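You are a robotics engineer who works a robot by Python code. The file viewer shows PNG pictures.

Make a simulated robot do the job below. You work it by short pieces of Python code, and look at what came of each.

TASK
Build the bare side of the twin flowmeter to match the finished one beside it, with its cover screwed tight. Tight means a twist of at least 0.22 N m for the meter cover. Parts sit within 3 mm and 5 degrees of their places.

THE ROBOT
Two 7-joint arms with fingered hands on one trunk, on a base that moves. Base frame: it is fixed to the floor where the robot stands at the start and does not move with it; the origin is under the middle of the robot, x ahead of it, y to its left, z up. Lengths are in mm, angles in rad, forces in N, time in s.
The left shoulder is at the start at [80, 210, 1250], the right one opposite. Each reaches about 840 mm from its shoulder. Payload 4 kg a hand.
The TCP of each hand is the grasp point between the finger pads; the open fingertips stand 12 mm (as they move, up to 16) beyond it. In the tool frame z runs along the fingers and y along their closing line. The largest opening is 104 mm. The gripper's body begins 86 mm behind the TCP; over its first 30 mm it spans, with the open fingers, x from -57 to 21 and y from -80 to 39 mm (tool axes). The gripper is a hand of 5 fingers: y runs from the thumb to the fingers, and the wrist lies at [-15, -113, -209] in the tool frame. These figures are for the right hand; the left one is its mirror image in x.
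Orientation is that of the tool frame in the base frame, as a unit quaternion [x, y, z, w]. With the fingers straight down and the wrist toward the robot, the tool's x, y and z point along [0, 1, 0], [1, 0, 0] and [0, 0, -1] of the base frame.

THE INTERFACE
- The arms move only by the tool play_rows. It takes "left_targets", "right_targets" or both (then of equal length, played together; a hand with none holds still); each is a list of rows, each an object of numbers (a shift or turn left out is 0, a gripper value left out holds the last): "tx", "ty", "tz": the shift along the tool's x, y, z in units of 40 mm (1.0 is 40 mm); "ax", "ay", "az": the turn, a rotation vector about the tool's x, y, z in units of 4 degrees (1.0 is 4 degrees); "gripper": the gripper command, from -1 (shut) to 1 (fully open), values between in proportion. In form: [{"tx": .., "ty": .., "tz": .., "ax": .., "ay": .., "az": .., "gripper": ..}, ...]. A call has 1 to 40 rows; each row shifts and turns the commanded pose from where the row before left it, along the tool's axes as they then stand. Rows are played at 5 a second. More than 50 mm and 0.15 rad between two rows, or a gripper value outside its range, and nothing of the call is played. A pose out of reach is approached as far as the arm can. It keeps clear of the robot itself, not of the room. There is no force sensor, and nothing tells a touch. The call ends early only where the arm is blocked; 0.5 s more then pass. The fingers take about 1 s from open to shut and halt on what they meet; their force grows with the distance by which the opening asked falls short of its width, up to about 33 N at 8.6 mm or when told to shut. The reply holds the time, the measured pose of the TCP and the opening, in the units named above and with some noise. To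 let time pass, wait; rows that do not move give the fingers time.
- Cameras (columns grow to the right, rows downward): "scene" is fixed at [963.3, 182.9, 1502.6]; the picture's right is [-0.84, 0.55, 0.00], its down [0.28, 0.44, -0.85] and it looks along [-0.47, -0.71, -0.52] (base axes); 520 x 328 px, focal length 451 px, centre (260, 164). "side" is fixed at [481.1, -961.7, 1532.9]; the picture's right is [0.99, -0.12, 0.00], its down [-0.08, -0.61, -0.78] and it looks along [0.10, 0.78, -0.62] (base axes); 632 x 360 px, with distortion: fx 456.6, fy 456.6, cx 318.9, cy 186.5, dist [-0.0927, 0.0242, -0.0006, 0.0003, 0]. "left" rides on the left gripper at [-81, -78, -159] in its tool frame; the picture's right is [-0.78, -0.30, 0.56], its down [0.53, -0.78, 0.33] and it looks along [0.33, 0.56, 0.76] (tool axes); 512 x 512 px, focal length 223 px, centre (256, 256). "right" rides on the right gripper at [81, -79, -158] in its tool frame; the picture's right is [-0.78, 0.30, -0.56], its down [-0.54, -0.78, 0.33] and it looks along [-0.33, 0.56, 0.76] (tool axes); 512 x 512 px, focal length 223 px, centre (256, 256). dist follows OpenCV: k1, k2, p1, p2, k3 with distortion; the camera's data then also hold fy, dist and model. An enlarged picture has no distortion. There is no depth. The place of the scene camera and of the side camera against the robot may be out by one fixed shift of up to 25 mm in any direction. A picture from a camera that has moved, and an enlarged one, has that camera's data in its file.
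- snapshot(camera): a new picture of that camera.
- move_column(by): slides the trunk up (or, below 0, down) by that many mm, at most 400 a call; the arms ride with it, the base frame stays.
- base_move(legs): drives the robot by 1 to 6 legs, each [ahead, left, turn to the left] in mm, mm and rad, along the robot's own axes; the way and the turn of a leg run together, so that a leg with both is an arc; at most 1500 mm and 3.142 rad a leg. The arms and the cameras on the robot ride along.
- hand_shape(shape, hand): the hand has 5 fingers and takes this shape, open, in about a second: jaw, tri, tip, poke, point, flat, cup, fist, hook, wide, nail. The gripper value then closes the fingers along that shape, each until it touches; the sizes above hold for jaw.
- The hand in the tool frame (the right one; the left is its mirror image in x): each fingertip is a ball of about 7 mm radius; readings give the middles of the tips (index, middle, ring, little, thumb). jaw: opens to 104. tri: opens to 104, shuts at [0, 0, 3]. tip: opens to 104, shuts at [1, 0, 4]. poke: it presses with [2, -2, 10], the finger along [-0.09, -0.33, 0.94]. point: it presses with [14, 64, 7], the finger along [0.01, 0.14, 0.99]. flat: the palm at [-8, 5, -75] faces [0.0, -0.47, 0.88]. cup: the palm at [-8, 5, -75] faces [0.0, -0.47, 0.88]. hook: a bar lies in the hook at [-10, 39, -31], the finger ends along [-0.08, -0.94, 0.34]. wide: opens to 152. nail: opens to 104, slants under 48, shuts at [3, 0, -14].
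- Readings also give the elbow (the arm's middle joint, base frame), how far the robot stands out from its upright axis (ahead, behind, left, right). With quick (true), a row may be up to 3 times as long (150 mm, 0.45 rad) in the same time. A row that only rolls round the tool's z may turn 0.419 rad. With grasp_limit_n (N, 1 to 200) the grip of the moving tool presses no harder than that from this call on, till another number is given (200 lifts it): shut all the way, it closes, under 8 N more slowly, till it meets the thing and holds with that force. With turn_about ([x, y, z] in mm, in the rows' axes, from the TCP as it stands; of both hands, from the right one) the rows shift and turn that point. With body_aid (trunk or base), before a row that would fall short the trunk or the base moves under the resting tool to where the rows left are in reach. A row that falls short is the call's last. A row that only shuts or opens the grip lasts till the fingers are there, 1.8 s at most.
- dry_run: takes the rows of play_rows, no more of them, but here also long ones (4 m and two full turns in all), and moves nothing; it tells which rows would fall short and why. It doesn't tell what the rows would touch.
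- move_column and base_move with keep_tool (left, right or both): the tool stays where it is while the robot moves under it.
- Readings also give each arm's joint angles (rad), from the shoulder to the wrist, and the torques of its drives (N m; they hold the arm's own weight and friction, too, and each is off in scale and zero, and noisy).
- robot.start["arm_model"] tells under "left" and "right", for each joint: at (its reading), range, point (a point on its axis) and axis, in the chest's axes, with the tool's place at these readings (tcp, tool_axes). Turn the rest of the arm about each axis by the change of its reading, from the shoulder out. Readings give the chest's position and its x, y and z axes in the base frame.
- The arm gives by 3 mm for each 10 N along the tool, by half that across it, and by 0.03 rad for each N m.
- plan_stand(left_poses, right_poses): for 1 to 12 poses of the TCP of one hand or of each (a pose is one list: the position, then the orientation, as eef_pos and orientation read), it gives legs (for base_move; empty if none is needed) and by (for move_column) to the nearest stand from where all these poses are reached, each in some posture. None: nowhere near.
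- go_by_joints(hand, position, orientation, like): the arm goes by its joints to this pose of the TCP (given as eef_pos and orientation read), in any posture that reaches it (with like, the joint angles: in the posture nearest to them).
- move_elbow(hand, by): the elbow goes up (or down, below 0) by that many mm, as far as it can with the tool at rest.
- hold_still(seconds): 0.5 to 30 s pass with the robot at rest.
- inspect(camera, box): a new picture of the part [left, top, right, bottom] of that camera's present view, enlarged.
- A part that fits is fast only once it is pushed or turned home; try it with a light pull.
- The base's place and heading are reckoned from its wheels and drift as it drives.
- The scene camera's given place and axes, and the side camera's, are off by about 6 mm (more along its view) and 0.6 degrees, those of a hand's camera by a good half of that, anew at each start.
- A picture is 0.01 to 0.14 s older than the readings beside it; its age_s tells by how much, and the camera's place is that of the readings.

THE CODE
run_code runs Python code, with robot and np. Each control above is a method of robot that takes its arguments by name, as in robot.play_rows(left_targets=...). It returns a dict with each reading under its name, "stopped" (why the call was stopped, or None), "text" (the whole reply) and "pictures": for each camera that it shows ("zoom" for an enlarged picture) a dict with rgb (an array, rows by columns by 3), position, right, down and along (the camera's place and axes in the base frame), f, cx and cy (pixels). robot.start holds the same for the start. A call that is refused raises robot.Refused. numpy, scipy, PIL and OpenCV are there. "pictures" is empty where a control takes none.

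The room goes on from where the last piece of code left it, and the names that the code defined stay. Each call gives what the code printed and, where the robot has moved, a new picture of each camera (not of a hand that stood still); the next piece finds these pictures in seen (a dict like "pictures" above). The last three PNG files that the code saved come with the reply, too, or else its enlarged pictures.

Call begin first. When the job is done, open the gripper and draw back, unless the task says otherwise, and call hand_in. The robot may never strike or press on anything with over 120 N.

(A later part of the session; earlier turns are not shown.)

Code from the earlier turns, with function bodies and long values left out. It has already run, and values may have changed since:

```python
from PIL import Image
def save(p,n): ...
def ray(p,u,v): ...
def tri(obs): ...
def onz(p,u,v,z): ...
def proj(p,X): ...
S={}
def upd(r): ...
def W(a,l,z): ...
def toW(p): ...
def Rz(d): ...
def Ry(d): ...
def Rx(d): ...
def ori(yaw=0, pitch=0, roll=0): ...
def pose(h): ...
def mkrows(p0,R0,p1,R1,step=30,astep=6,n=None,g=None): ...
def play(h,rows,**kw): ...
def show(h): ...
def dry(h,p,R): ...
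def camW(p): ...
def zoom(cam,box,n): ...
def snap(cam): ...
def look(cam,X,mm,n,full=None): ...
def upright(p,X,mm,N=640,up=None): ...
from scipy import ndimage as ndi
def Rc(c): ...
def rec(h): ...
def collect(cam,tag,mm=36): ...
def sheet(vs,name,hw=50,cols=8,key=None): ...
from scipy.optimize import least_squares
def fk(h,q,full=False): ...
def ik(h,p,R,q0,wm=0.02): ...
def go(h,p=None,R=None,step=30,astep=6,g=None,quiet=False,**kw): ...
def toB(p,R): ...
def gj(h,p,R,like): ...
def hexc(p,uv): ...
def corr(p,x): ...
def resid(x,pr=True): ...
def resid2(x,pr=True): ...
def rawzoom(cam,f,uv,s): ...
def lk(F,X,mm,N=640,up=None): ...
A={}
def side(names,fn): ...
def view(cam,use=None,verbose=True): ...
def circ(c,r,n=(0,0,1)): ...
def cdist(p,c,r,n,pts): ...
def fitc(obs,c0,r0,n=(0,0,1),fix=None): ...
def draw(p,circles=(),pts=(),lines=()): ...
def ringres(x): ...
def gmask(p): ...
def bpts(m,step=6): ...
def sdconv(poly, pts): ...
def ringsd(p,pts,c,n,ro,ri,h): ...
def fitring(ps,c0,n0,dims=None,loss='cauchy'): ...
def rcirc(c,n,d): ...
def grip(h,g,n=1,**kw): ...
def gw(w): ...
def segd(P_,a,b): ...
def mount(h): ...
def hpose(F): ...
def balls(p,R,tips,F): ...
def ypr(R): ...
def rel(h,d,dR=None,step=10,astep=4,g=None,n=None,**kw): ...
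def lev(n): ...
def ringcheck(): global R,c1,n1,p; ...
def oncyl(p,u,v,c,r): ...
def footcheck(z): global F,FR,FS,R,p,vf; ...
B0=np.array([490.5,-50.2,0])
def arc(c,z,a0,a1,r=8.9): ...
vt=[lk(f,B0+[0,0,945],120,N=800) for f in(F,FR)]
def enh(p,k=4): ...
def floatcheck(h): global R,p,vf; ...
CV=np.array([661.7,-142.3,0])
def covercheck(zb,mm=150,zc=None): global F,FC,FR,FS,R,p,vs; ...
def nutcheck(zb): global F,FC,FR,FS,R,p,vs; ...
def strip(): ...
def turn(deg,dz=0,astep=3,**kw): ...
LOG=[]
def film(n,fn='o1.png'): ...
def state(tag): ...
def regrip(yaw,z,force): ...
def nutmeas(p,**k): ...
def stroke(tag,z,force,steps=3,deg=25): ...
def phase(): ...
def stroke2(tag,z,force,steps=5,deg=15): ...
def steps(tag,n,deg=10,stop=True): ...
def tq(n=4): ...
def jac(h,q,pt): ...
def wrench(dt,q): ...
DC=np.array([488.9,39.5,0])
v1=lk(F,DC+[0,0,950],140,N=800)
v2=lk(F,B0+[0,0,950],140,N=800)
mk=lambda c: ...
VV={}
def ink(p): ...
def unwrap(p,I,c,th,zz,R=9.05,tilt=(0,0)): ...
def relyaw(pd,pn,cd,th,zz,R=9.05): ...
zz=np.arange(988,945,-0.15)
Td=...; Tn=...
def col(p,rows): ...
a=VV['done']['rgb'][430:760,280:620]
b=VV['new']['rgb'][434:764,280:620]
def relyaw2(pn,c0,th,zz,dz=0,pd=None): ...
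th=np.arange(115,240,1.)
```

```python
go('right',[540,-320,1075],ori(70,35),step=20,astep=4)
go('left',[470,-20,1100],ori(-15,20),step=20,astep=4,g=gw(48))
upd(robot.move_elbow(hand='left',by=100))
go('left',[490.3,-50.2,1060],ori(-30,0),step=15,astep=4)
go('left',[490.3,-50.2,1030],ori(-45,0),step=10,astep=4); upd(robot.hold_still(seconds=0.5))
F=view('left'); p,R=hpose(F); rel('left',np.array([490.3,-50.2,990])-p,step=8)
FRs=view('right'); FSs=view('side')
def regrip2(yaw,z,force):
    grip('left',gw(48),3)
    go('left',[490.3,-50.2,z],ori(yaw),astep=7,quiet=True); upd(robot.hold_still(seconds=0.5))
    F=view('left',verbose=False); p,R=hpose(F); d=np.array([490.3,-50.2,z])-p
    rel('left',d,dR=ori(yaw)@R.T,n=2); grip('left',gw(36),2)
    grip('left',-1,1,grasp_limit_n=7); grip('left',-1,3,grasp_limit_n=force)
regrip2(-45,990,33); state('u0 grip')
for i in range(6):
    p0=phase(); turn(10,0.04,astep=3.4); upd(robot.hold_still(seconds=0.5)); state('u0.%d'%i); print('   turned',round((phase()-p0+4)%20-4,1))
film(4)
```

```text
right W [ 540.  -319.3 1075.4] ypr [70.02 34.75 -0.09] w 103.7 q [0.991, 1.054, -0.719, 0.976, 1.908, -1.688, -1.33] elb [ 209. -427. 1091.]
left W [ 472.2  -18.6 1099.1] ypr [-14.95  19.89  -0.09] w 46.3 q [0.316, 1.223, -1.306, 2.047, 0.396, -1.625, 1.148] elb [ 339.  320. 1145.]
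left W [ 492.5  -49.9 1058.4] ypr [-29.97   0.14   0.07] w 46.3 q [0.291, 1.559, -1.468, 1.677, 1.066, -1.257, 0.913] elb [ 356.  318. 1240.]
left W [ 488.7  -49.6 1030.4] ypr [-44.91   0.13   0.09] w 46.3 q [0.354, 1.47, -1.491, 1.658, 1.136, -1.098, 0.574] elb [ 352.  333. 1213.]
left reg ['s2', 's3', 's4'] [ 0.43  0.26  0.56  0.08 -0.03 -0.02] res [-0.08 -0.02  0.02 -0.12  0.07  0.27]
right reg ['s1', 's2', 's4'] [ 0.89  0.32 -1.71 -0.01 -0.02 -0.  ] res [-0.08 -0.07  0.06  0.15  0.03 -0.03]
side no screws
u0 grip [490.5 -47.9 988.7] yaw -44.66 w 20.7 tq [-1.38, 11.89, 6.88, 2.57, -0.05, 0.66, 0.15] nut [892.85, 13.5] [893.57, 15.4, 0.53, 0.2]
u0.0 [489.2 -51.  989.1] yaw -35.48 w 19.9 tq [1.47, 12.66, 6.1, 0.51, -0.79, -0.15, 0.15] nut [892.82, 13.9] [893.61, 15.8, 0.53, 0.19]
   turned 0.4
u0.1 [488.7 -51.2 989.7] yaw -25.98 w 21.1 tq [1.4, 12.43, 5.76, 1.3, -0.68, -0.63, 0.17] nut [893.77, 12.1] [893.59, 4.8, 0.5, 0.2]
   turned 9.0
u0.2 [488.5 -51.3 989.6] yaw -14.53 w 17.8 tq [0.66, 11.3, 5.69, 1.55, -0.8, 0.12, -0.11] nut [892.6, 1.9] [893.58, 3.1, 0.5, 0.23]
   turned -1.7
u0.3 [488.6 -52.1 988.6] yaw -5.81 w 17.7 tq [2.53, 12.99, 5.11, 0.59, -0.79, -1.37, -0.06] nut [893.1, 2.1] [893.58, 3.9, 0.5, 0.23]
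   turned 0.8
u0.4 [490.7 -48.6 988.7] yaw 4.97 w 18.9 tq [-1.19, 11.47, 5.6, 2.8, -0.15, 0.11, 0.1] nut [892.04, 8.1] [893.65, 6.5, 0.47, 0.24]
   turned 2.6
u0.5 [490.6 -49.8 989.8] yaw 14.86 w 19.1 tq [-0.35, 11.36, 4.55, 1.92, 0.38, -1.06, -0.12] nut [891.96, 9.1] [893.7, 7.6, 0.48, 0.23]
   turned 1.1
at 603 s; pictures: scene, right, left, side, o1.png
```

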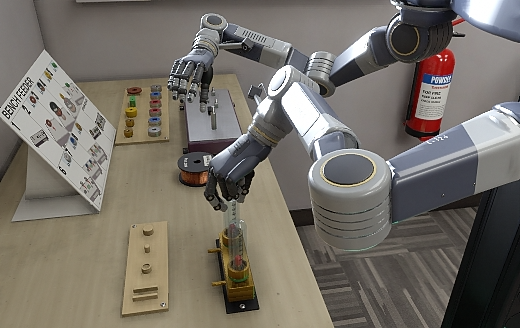

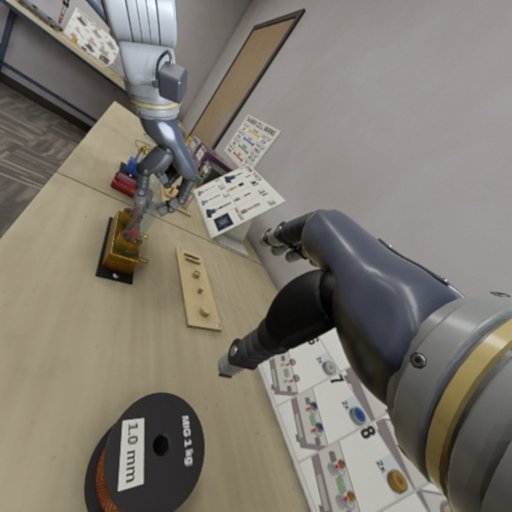

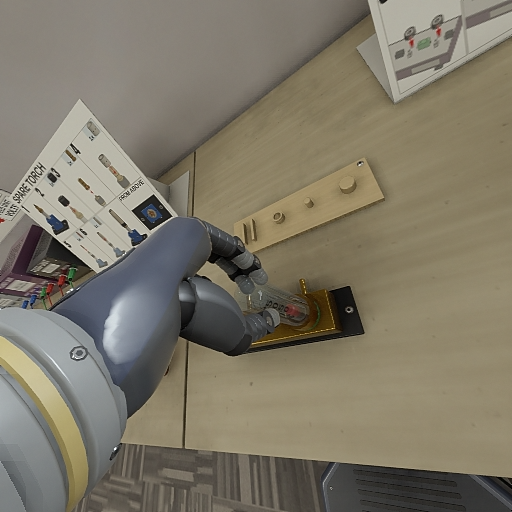

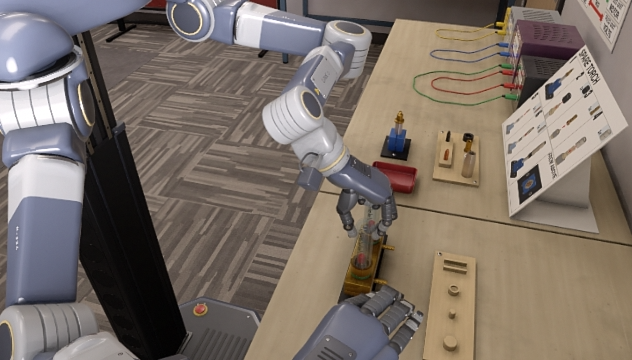

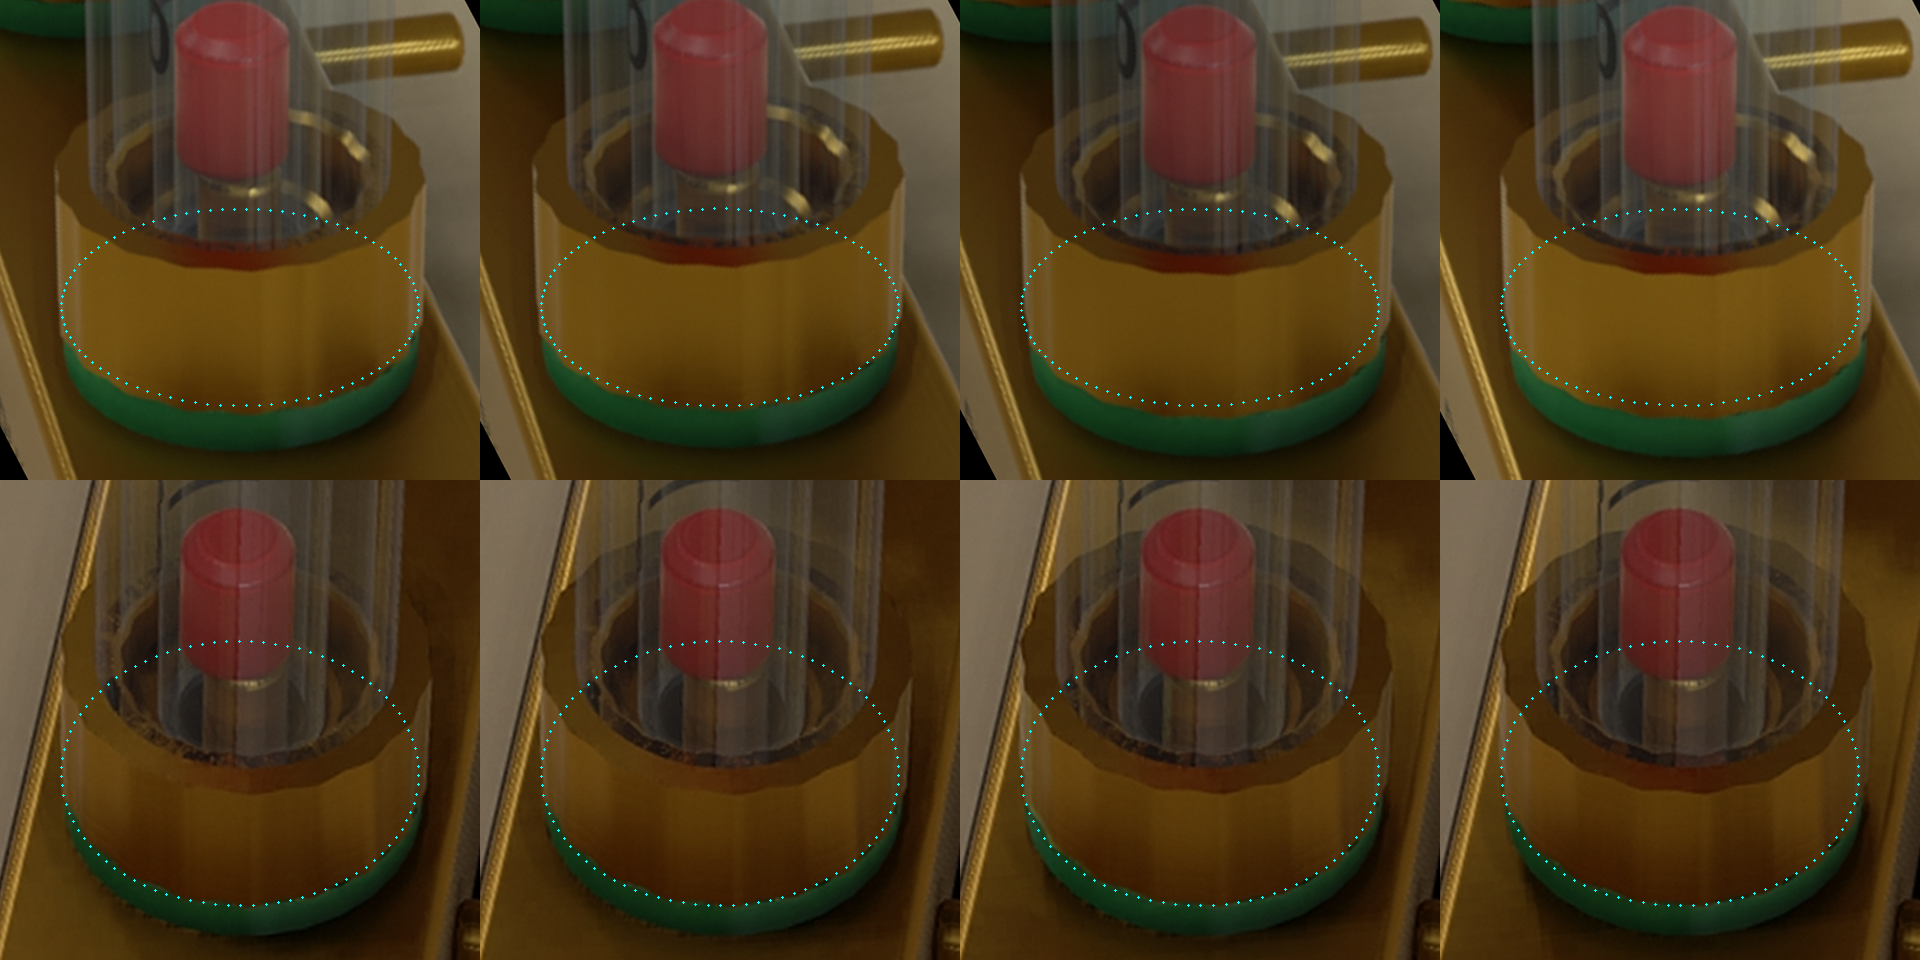

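```python
regrip2(-50,990,22); state('u1 grip')
for i in range(7):
    p0=phase(); turn(10,0.04,astep=3.4); upd(robot.hold_still(seconds=0.5)); state('u1.%d'%i); print('   turned',round((phase()-p0+4)%20-4,1))
film(4)
```

```text
u1 grip [489.6 -49.8 989.8] yaw -50.01 w 21.8 tq [0.45, 12.02, 6.86, 1.21, -0.45, 0.66, 0.03] nut [892.03, 11.7] [893.69, 6.3, 0.4, 0.22]
u1.0 [490.7 -51.  989.6] yaw -40.34 w 21.4 tq [0.55, 12.93, 7.22, 0.28, -1.07, 0.71, 0.08] nut [892.13, 0.8] [893.71, 15.8, 0.46, 0.19]
   turned 9.5
u1.1 [490.7 -51.1 989.7] yaw -30.22 w 21.3 tq [0.43, 12.92, 6.89, 0.77, -0.97, 0.47, 0.06] nut [892.13, 11.7] [893.75, 6.0, 0.45, 0.23]
   turned 10.2
u1.2 [490.7 -51.1 989.6] yaw -20.32 w 21.3 tq [0.46, 11.9, 5.6, 0.82, -0.73, -0.07, 0.0] nut [892.27, 0.9] [893.86, 15.9, 0.46, 0.2]
   turned 9.9
u1.3 [490.5 -51.5 989.7] yaw -10.17 w 20.5 tq [0.08, 11.81, 4.99, 1.37, -0.21, -0.26, 0.05] nut [892.33, 11.3] [893.97, 5.8, 0.46, 0.24]
   turned 9.9
u1.4 [490.7 -51.4 989.4] yaw -0.15 w 20.5 tq [-0.31, 12.03, 5.55, 1.84, -0.33, -0.4, -0.03] nut [892.11, 1.1] [894.03, 15.8, 0.47, 0.21]
   turned 10.0
u1.5 [490.9 -51.3 989.2] yaw 9.81 w 20.5 tq [0.78, 11.48, 4.01, 1.19, -0.19, -0.81, -0.04] nut [892.15, 12.0] [894.14, 5.6, 0.44, 0.2]
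   turned 9.8
u1.6 [491.1 -51.3 989.3] yaw 19.81 w 20.5 tq [0.89, 11.86, 4.31, 1.23, -0.13, -1.11, -0.08] nut [892.23, 1.6] [894.19, 16.1, 0.42, 0.2]
   turned 10.5
at 622 s; pictures: scene, left, side, o1.png
```

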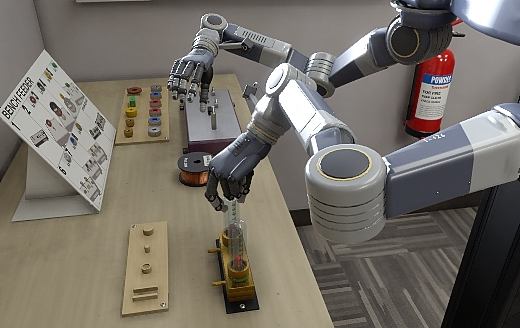

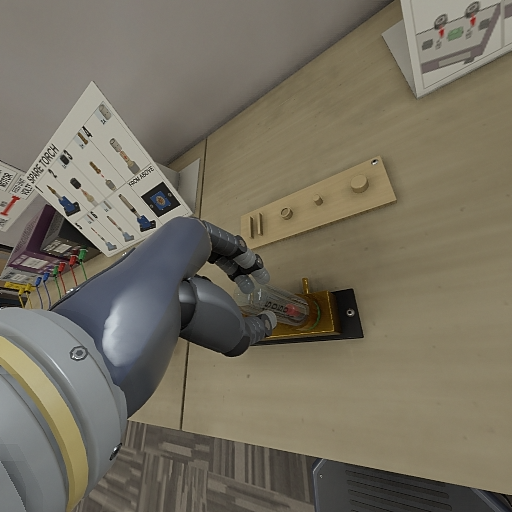

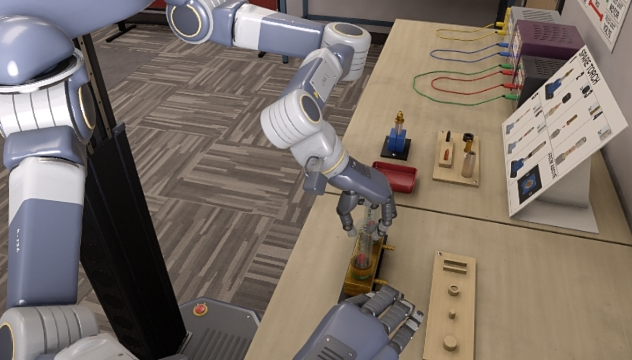

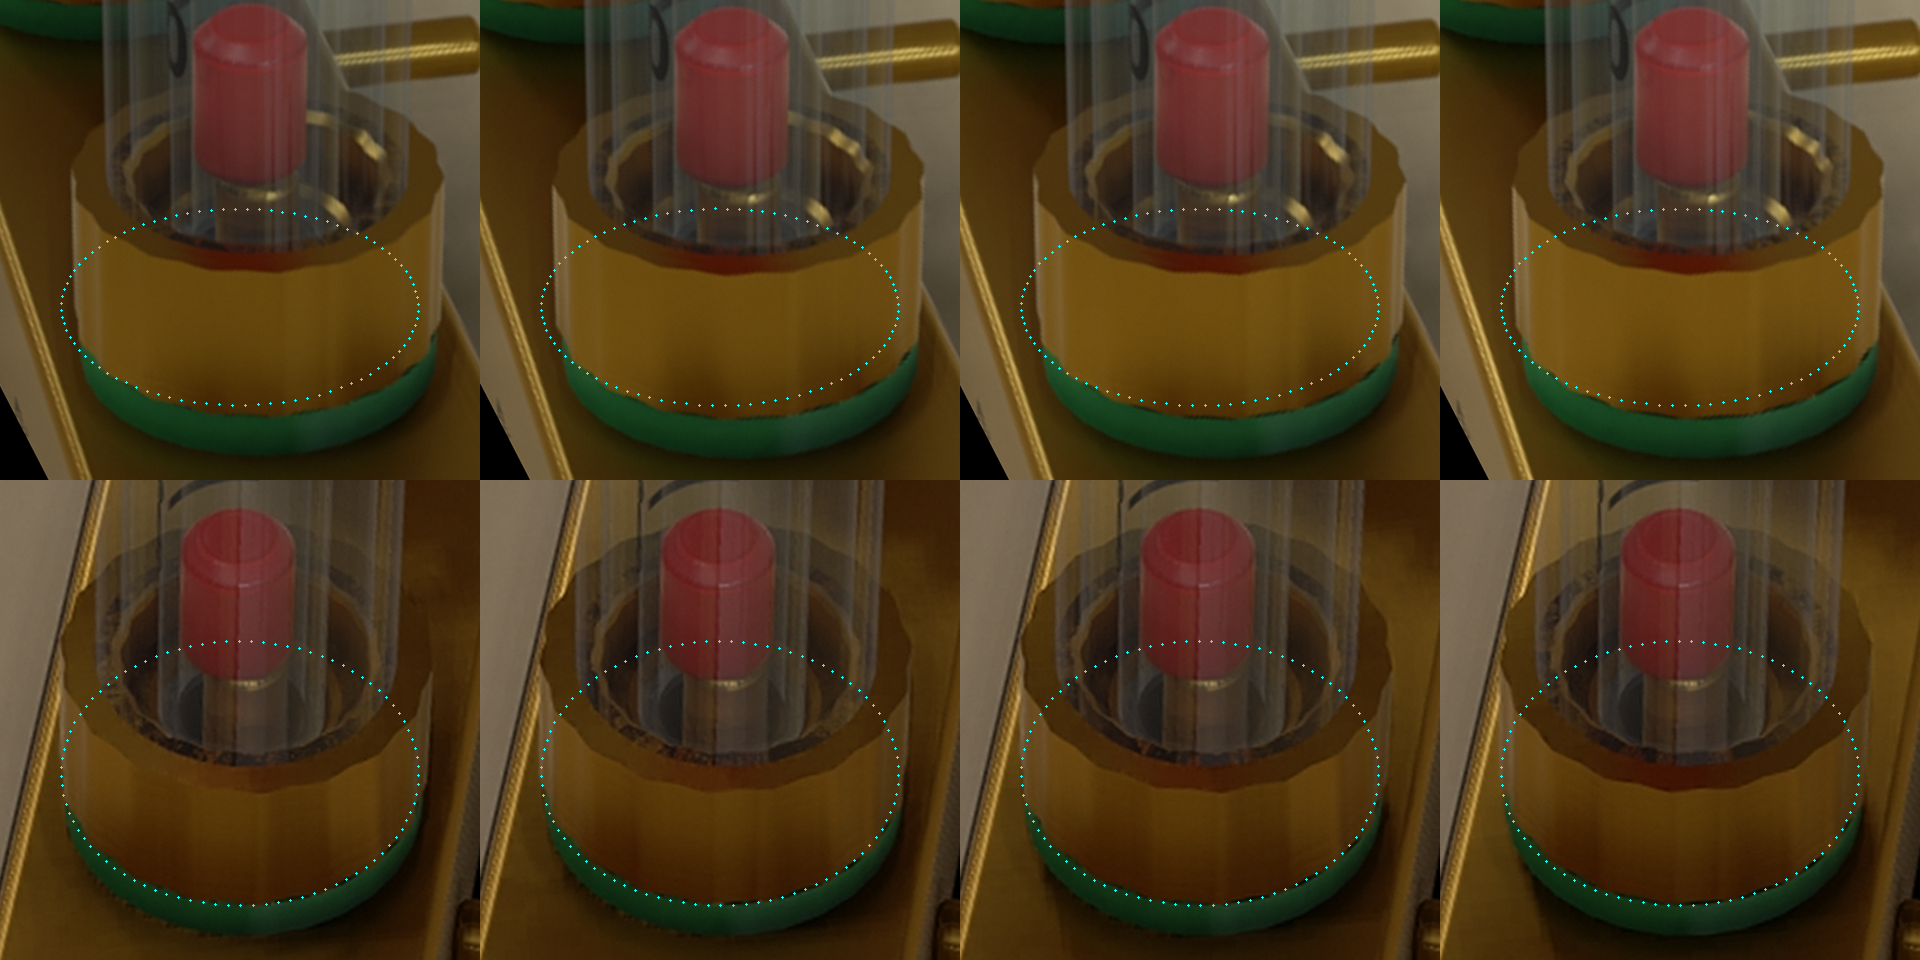

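```python
for k in range(15):
    z=nutmeas(LOG[-1][2])[0]
    if z>897.65: break
    regrip2(-52,990+(z-893.6),12)
    turn(75,0.31,astep=5); upd(robot.hold_still(seconds=0.5)); state('u%d'%(k+2))
    if abs(S['left_joint angles'][5])<0.6: print('wrist'); break
show('left'); film(3)
```

```text
u2 [490.9 -50.1 992. ] yaw 22.81 w 23.7 tq [1.41, 12.39, 4.2, 0.67, -0.51, -1.27, -0.09] nut [892.46, 18.1] [894.5, 12.6, 0.24, 0.16]
u3 [490.6 -51.3 990.9] yaw 22.97 w 26.2 tq [1.02, 13.11, 5.04, 0.82, -0.7, -1.18, -0.03] nut [892.74, 13.3] [894.68, 6.9, 0.24, 0.09]
u4 [490.1 -49.2 991.1] yaw 23.21 w 24.7 tq [0.49, 13.3, 4.82, 0.69, -0.86, -0.26, 0.06] nut [893.0, 6.5] [894.91, 19.3, 0.3, 0.07]
u5 [490.2 -51.  991.3] yaw 22.97 w 25.0 tq [0.78, 13.97, 5.36, 0.76, -1.09, -0.54, 0.06] nut [893.29, 19.0] [895.24, 13.4, 0.36, 0.11]
u6 [490.8 -50.2 990.2] yaw 22.64 w 24.3 tq [-1.08, 12.31, 5.35, 1.8, -0.07, -0.04, 0.01] nut [893.5, 13.3] [895.58, 7.2, 0.32, 0.12]
u7 [491.6 -49.7 993.3] yaw 23.13 w 22.3 tq [0.98, 12.64, 4.25, 0.26, -0.78, -0.79, 0.05] nut [893.93, 7.6] [895.85, 0.6, 0.32, 0.08]
u8 [490.5 -50.4 992. ] yaw 22.89 w 23.4 tq [0.62, 12.65, 4.7, 0.93, -0.44, -0.93, -0.04] nut [894.13, 18.6] [896.15, 13.2, 0.33, 0.1]
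u9 [490.7 -50.7 993. ] yaw 22.97 w 25.5 tq [0.41, 12.24, 5.18, 1.19, -0.62, -0.29, 0.08] nut [894.46, 12.5] [896.46, 6.1, 0.31, 0.1]
u10 [489.9 -51.  993.7] yaw 22.64 w 24.5 tq [0.66, 12.32, 4.46, 0.78, -0.3, -1.12, 0.0] nut [894.76, 6.4] [896.75, 19.6, 0.3, 0.08]
u11 [490.5 -49.4 993. ] yaw 22.97 w 25.2 tq [0.86, 12.35, 4.3, 1.0, -0.28, -1.24, -0.09] nut [895.16, 18.4] [897.06, 13.3, 0.32, 0.09]
u12 [489.5 -51.1 992.8] yaw 22.97 w 26.1 tq [-0.47, 11.8, 4.33, 1.13, 0.06, -0.74, -0.06] nut [895.41, 12.7] [897.38, 6.7, 0.3, 0.1]
u13 [490.2 -50.3 994.4] yaw 23.13 w 25.2 tq [1.63, 14.0, 4.66, 0.2, -1.21, -1.17, 0.02] nut [895.77, 6.2] [897.66, 19.5, 0.31, 0.08]
left W [490.2 -50.3 994.4] ypr [23.13  0.   -0.49] w 25.2 q [-0.028, 1.449, -1.599, 1.484, 0.833, -1.737, 1.878] elb [ 378.  225. 1216.]
at 778 s; pictures: scene, left, side, o1.png
```

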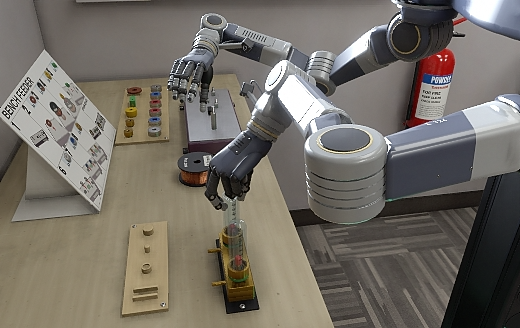

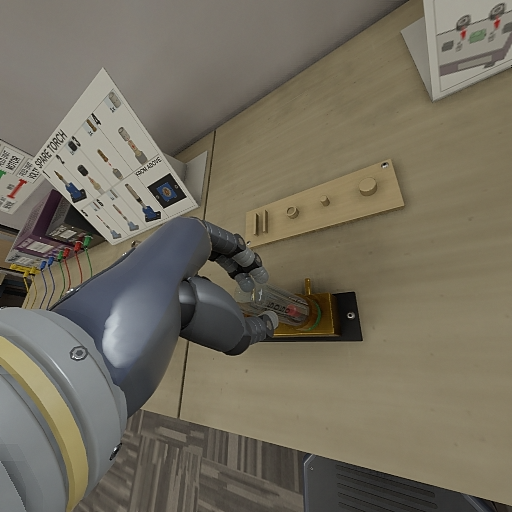

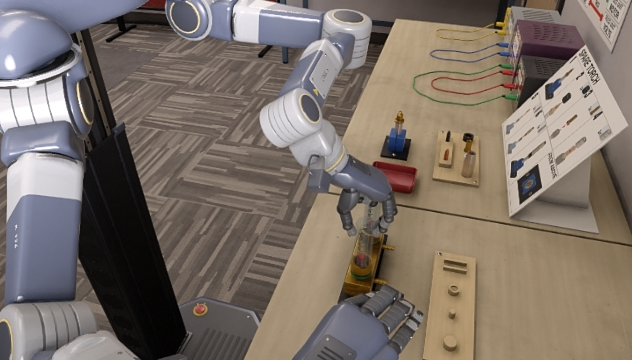

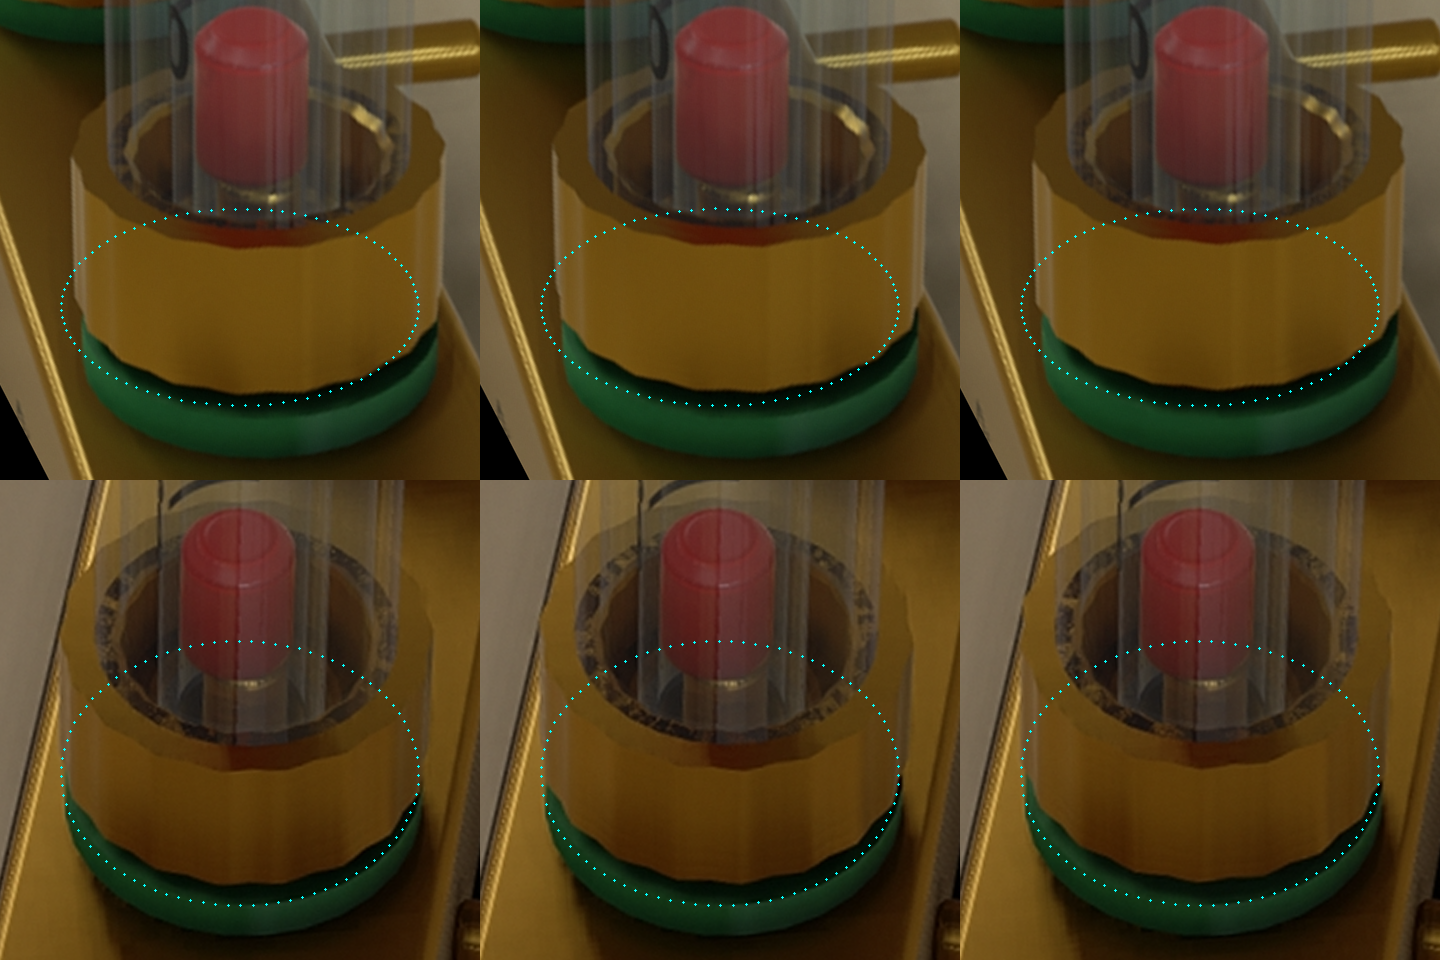

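```python
free=False
for k in range(2):
    regrip2(-52,994.5,12); rel('left',[0,0,1.3],n=1)
    for i in range(5):
        turn(15,0.06,astep=5); upd(robot.hold_still(seconds=0.5)); state('f%d.%d'%(k,i))
        if nutmeas(LOG[-1][2])[0]>898.4: free=True; break
    if free: break
print(free); film(3)
```

```text
f0.0 [489.9 -49.8 994.2] yaw -37.15 w 23.2 tq [0.68, 13.88, 8.04, 0.32, -1.12, 0.66, 0.03] nut [895.75, 16.9] [897.71, 11.8, 0.31, 0.1]
f0.1 [487.9 -51.3 995.5] yaw -22.07 w 22.6 tq [0.44, 14.05, 7.41, 0.39, -1.27, 0.37, 0.04] nut [895.9, 12.2] [897.78, 6.4, 0.3, 0.11]
f0.2 [488.  -51.5 995.4] yaw -6.99 w 22.5 tq [0.43, 13.7, 6.23, 0.56, -1.2, -0.05, 0.06] nut [895.92, 8.7] [897.81, 1.4, 0.31, 0.08]
f0.3 [488.1 -51.3 995.5] yaw 7.77 w 23.0 tq [0.41, 14.2, 6.34, 0.6, -1.32, -0.27, 0.13] nut [895.91, 5.4] [897.88, 18.6, 0.31, 0.08]
f0.4 [490.2 -49.6 995. ] yaw 22.97 w 23.3 tq [-0.34, 13.78, 5.43, 0.92, -0.86, -0.16, 0.02] nut [896.91, 16.8] [898.81, 11.3, 0.3, 0.1]
True
at 795 s; pictures: scene, side, o1.png
```

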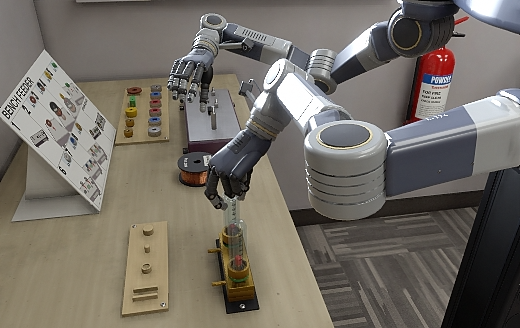

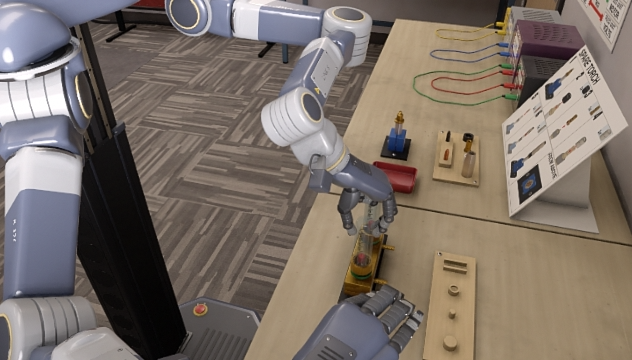

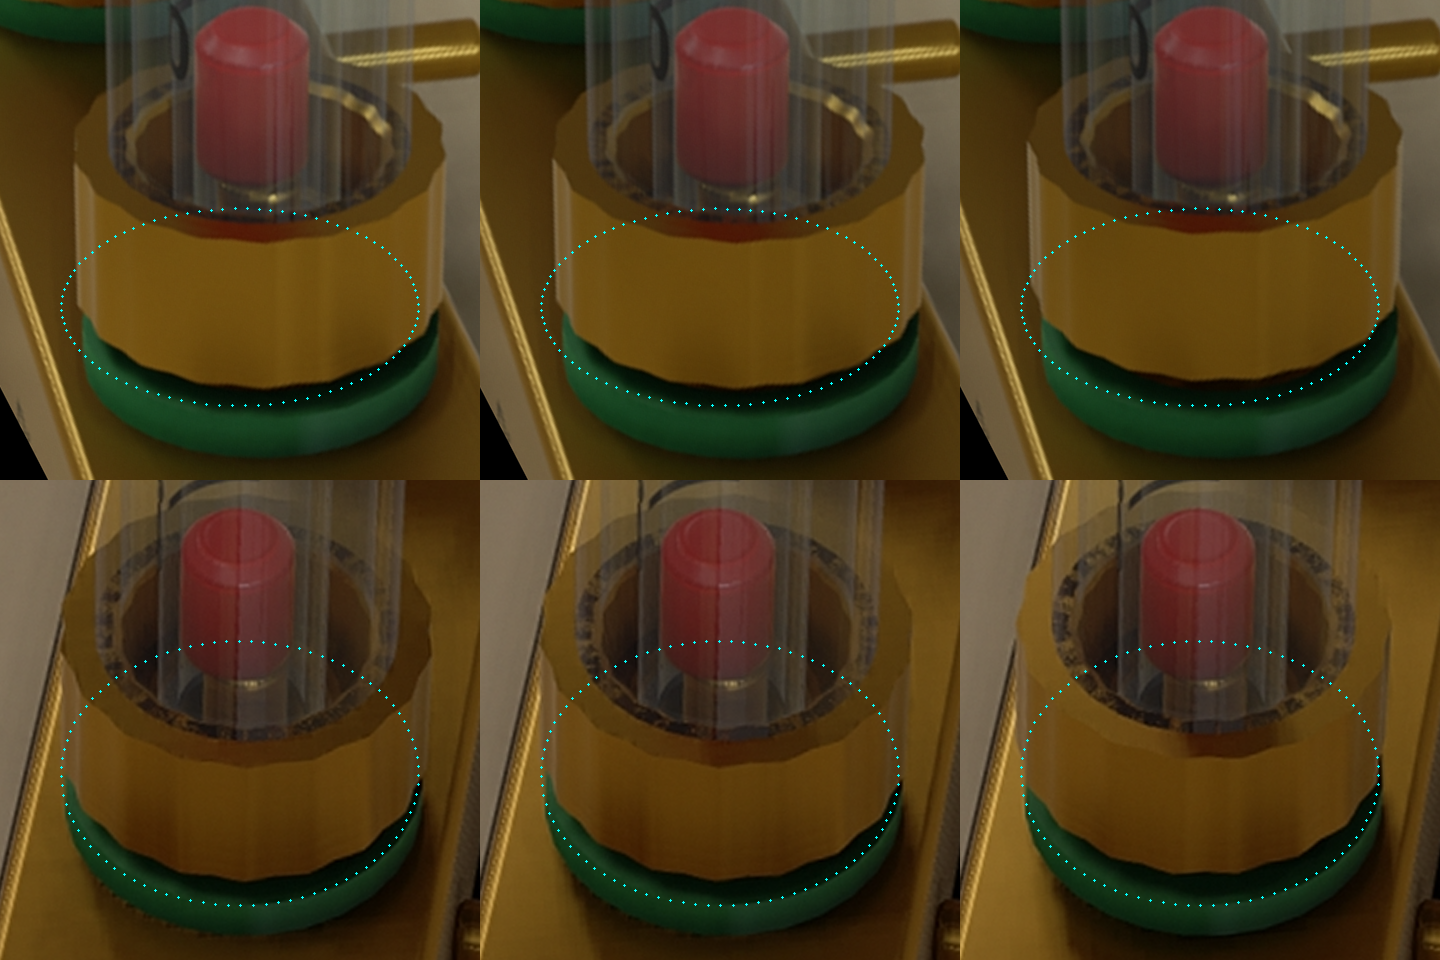

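```python
rel('left',[0,0,15],step=2); upd(robot.hold_still(seconds=0.7)); show('left')
turn(-38,0,astep=4); upd(robot.hold_still(seconds=0.7)); covercheck(913,mm=80,zc=920)
```

```text
left W [ 490.5  -49.5 1011. ] ypr [22.97 -0.49 -0.  ] w 23.5 q [-0.031, 1.461, -1.574, 1.475, 0.85, -1.754, 1.852] elb [ 377.  224. 1224.]
hand [ 490.9  -49.9 1011. ] [-15.31  -0.28  -0.32] w 23.0 tq [-0.54, 12.64, 6.62, 0.99, -0.85, 0.27, 0.11]
at 801 s; pictures: scene, left, side, o1.png
```

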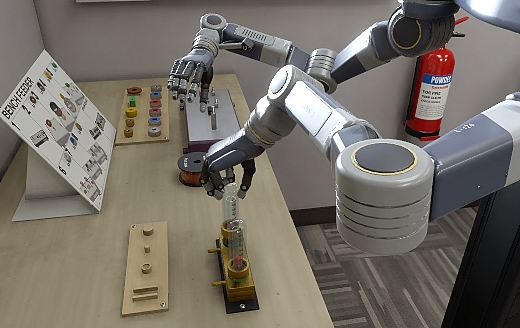

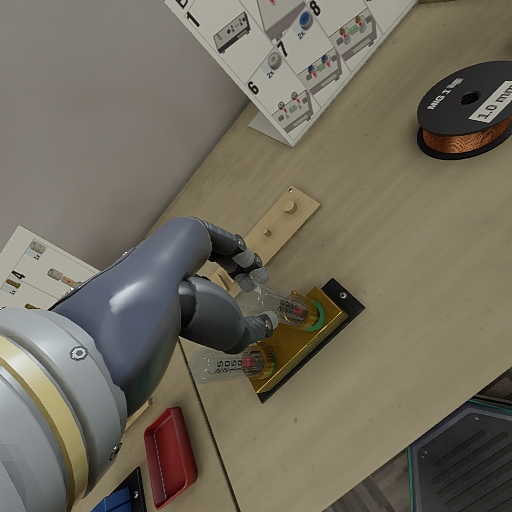

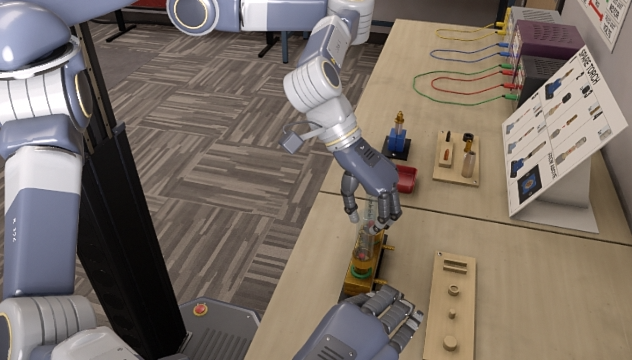

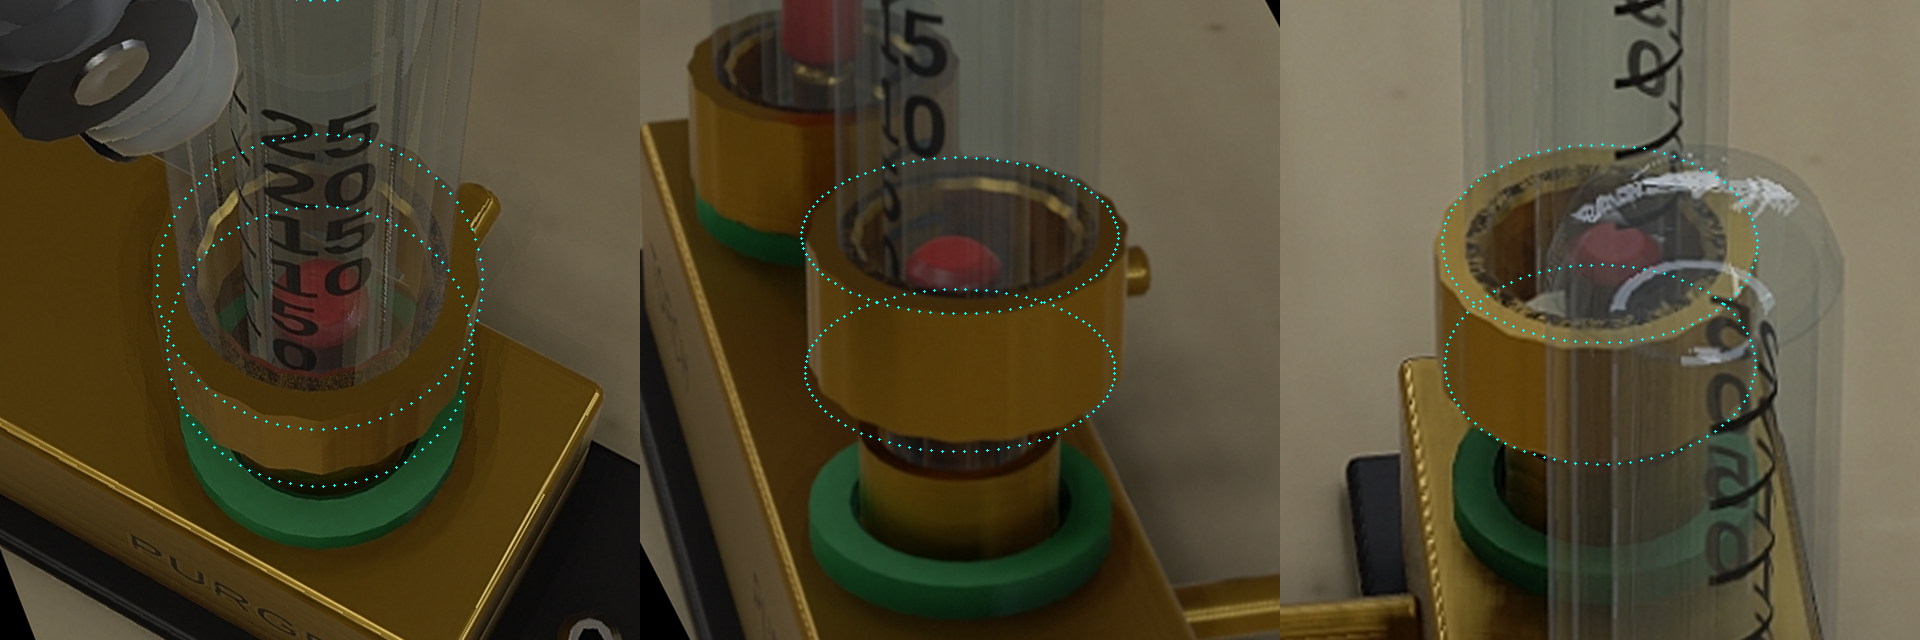

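```python
rel('left',[-1.0,-0.7,3],n=2); rel('left',[0,0,106],step=6)
go('right',[520,-375,1075],ori(70,35))
go('left',[600,-100,1115],ori(-15,0),step=15)
go('left',[661.5,-142.3,1050],ori(-15,0),step=12)
go('left',[661.5,-142.3,980],ori(-15,0),step=8); upd(robot.hold_still(seconds=0.7))
def pegcheck(zb):
    global p,R
    F=view('left',verbose=False); p,R=hpose(F); print(p.round(1),ypr(R))
    vs=[lk(f,CV+[0,0,880],80) for f in(F,view('right',verbose=False),view('scene',verbose=False))]
    side([draw(x,[(CV+[0,0,zb],19.5),(CV+[0,0,zb+18],19.5),(CV+[0,0,857.3],11)]) for x in vs],'o1.png')
pegcheck(882.5)
```

```text
right W [ 518.1 -376.3 1076.9] ypr [69.87 34.91 -0.11] w 103.7 q [1.052, 1.103, -0.698, 0.846, 1.92, -1.806, -1.422] elb [ 200. -443. 1108.]
left W [ 600.7 -101.4 1114.9] ypr [-15.29  -0.21   0.35] w 23.0 q [-0.045, 1.648, -1.414, 1.073, 1.073, -1.319, 0.873] elb [ 379.  220. 1276.]
left W [ 661.6 -141.5 1051.6] ypr [-14.78   0.26   0.  ] w 21.3 q [-0.286, 1.545, -1.442, 0.593, 1.047, -1.096, 0.703] elb [ 372.  147. 1244.]
left W [ 661.2 -144.1  977. ] ypr [-14.78  -0.     0.  ] w 21.3 q [-0.314, 1.429, -1.491, 0.536, 1.011, -0.969, 0.737] elb [ 366.  139. 1209.]
[ 661.3 -143.6  978.4] [-1.482e+01  1.000e-02  5.000e-02]
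at 814 s; pictures: scene, right, left, side, o1.png
```

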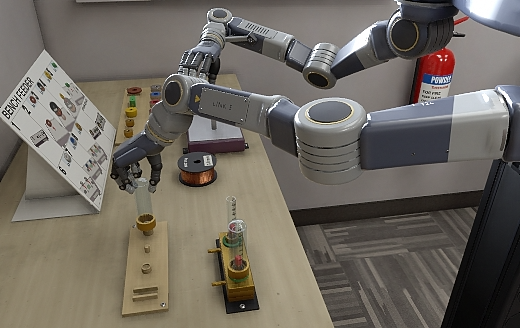

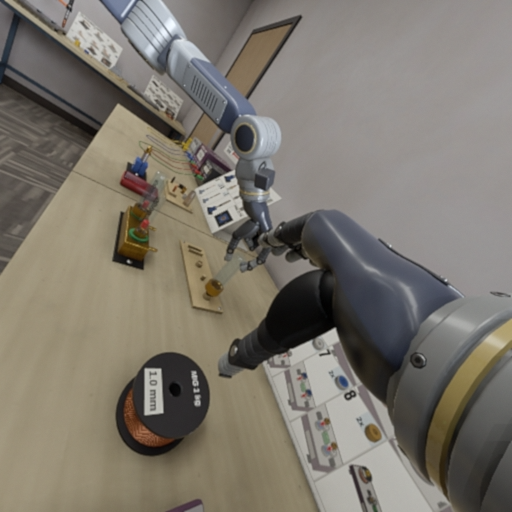

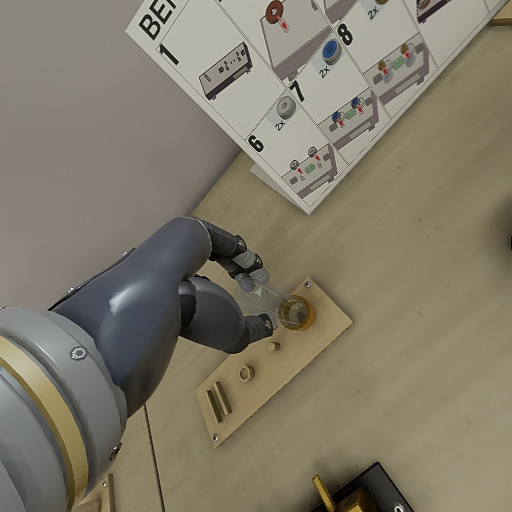

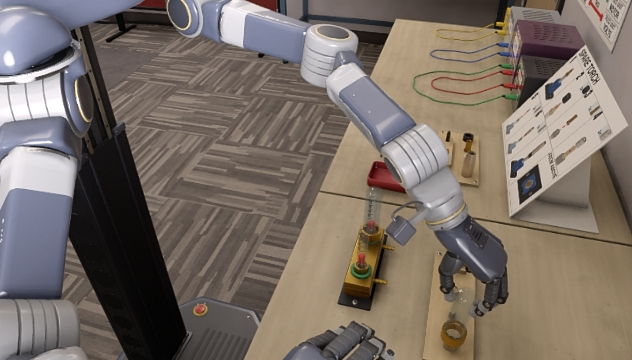

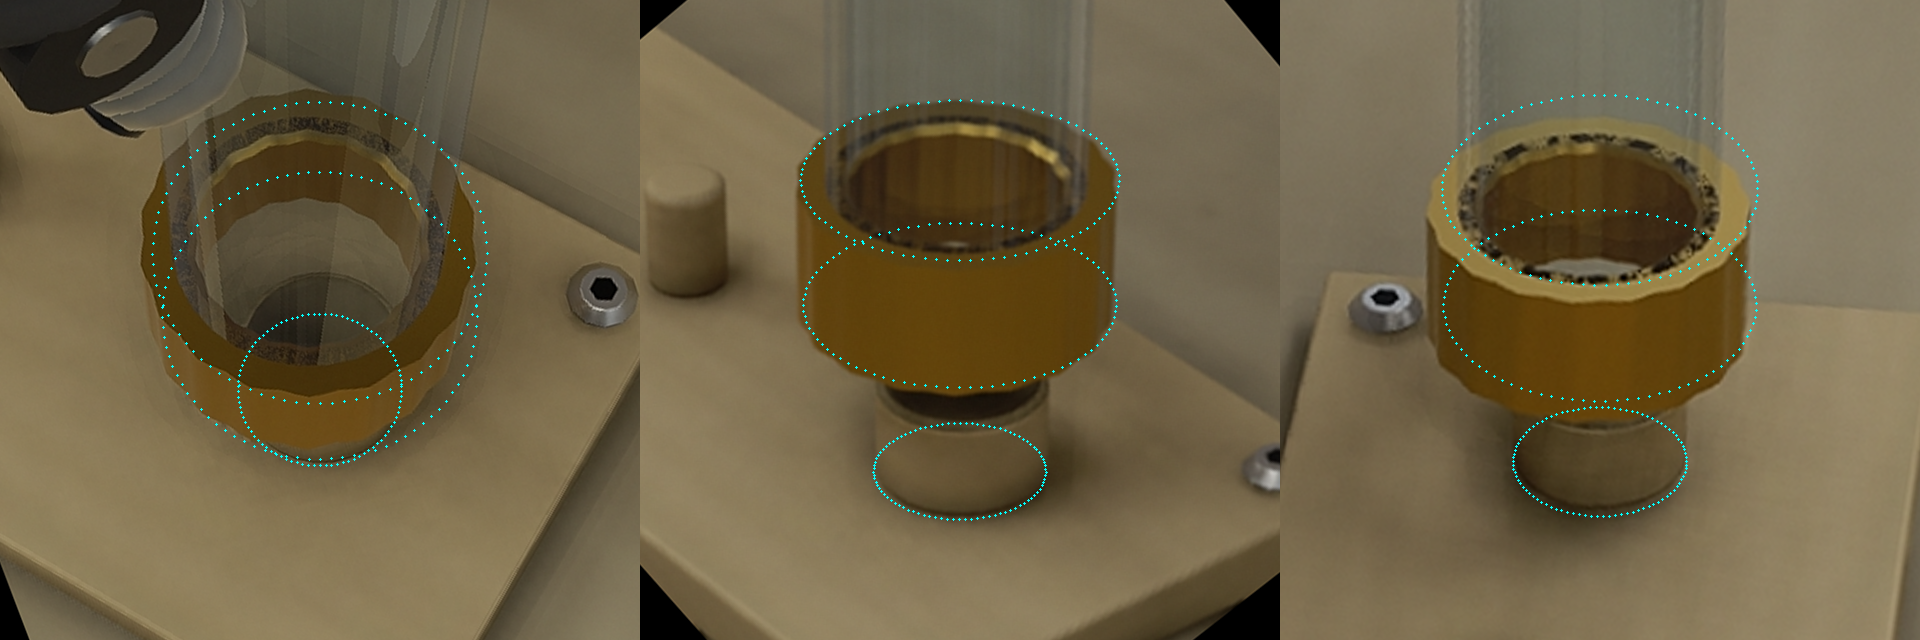

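```python
rel('left',[0.2,1.0,0],dR=Rx(-1.8)@Ry(0.7),n=3); upd(robot.hold_still(seconds=0.5)); pegcheck(881)
rel('left',[0,0,-13],step=2.5); upd(robot.hold_still(seconds=0.5)); pegcheck(868)
```

```text
[ 660.7 -142.2  978.2] [-14.83  -0.4   -1.82]
[ 660.9 -142.4  965.5] [-14.85  -0.47  -1.97]
at 817 s; pictures: scene, left, side, o1.png
```

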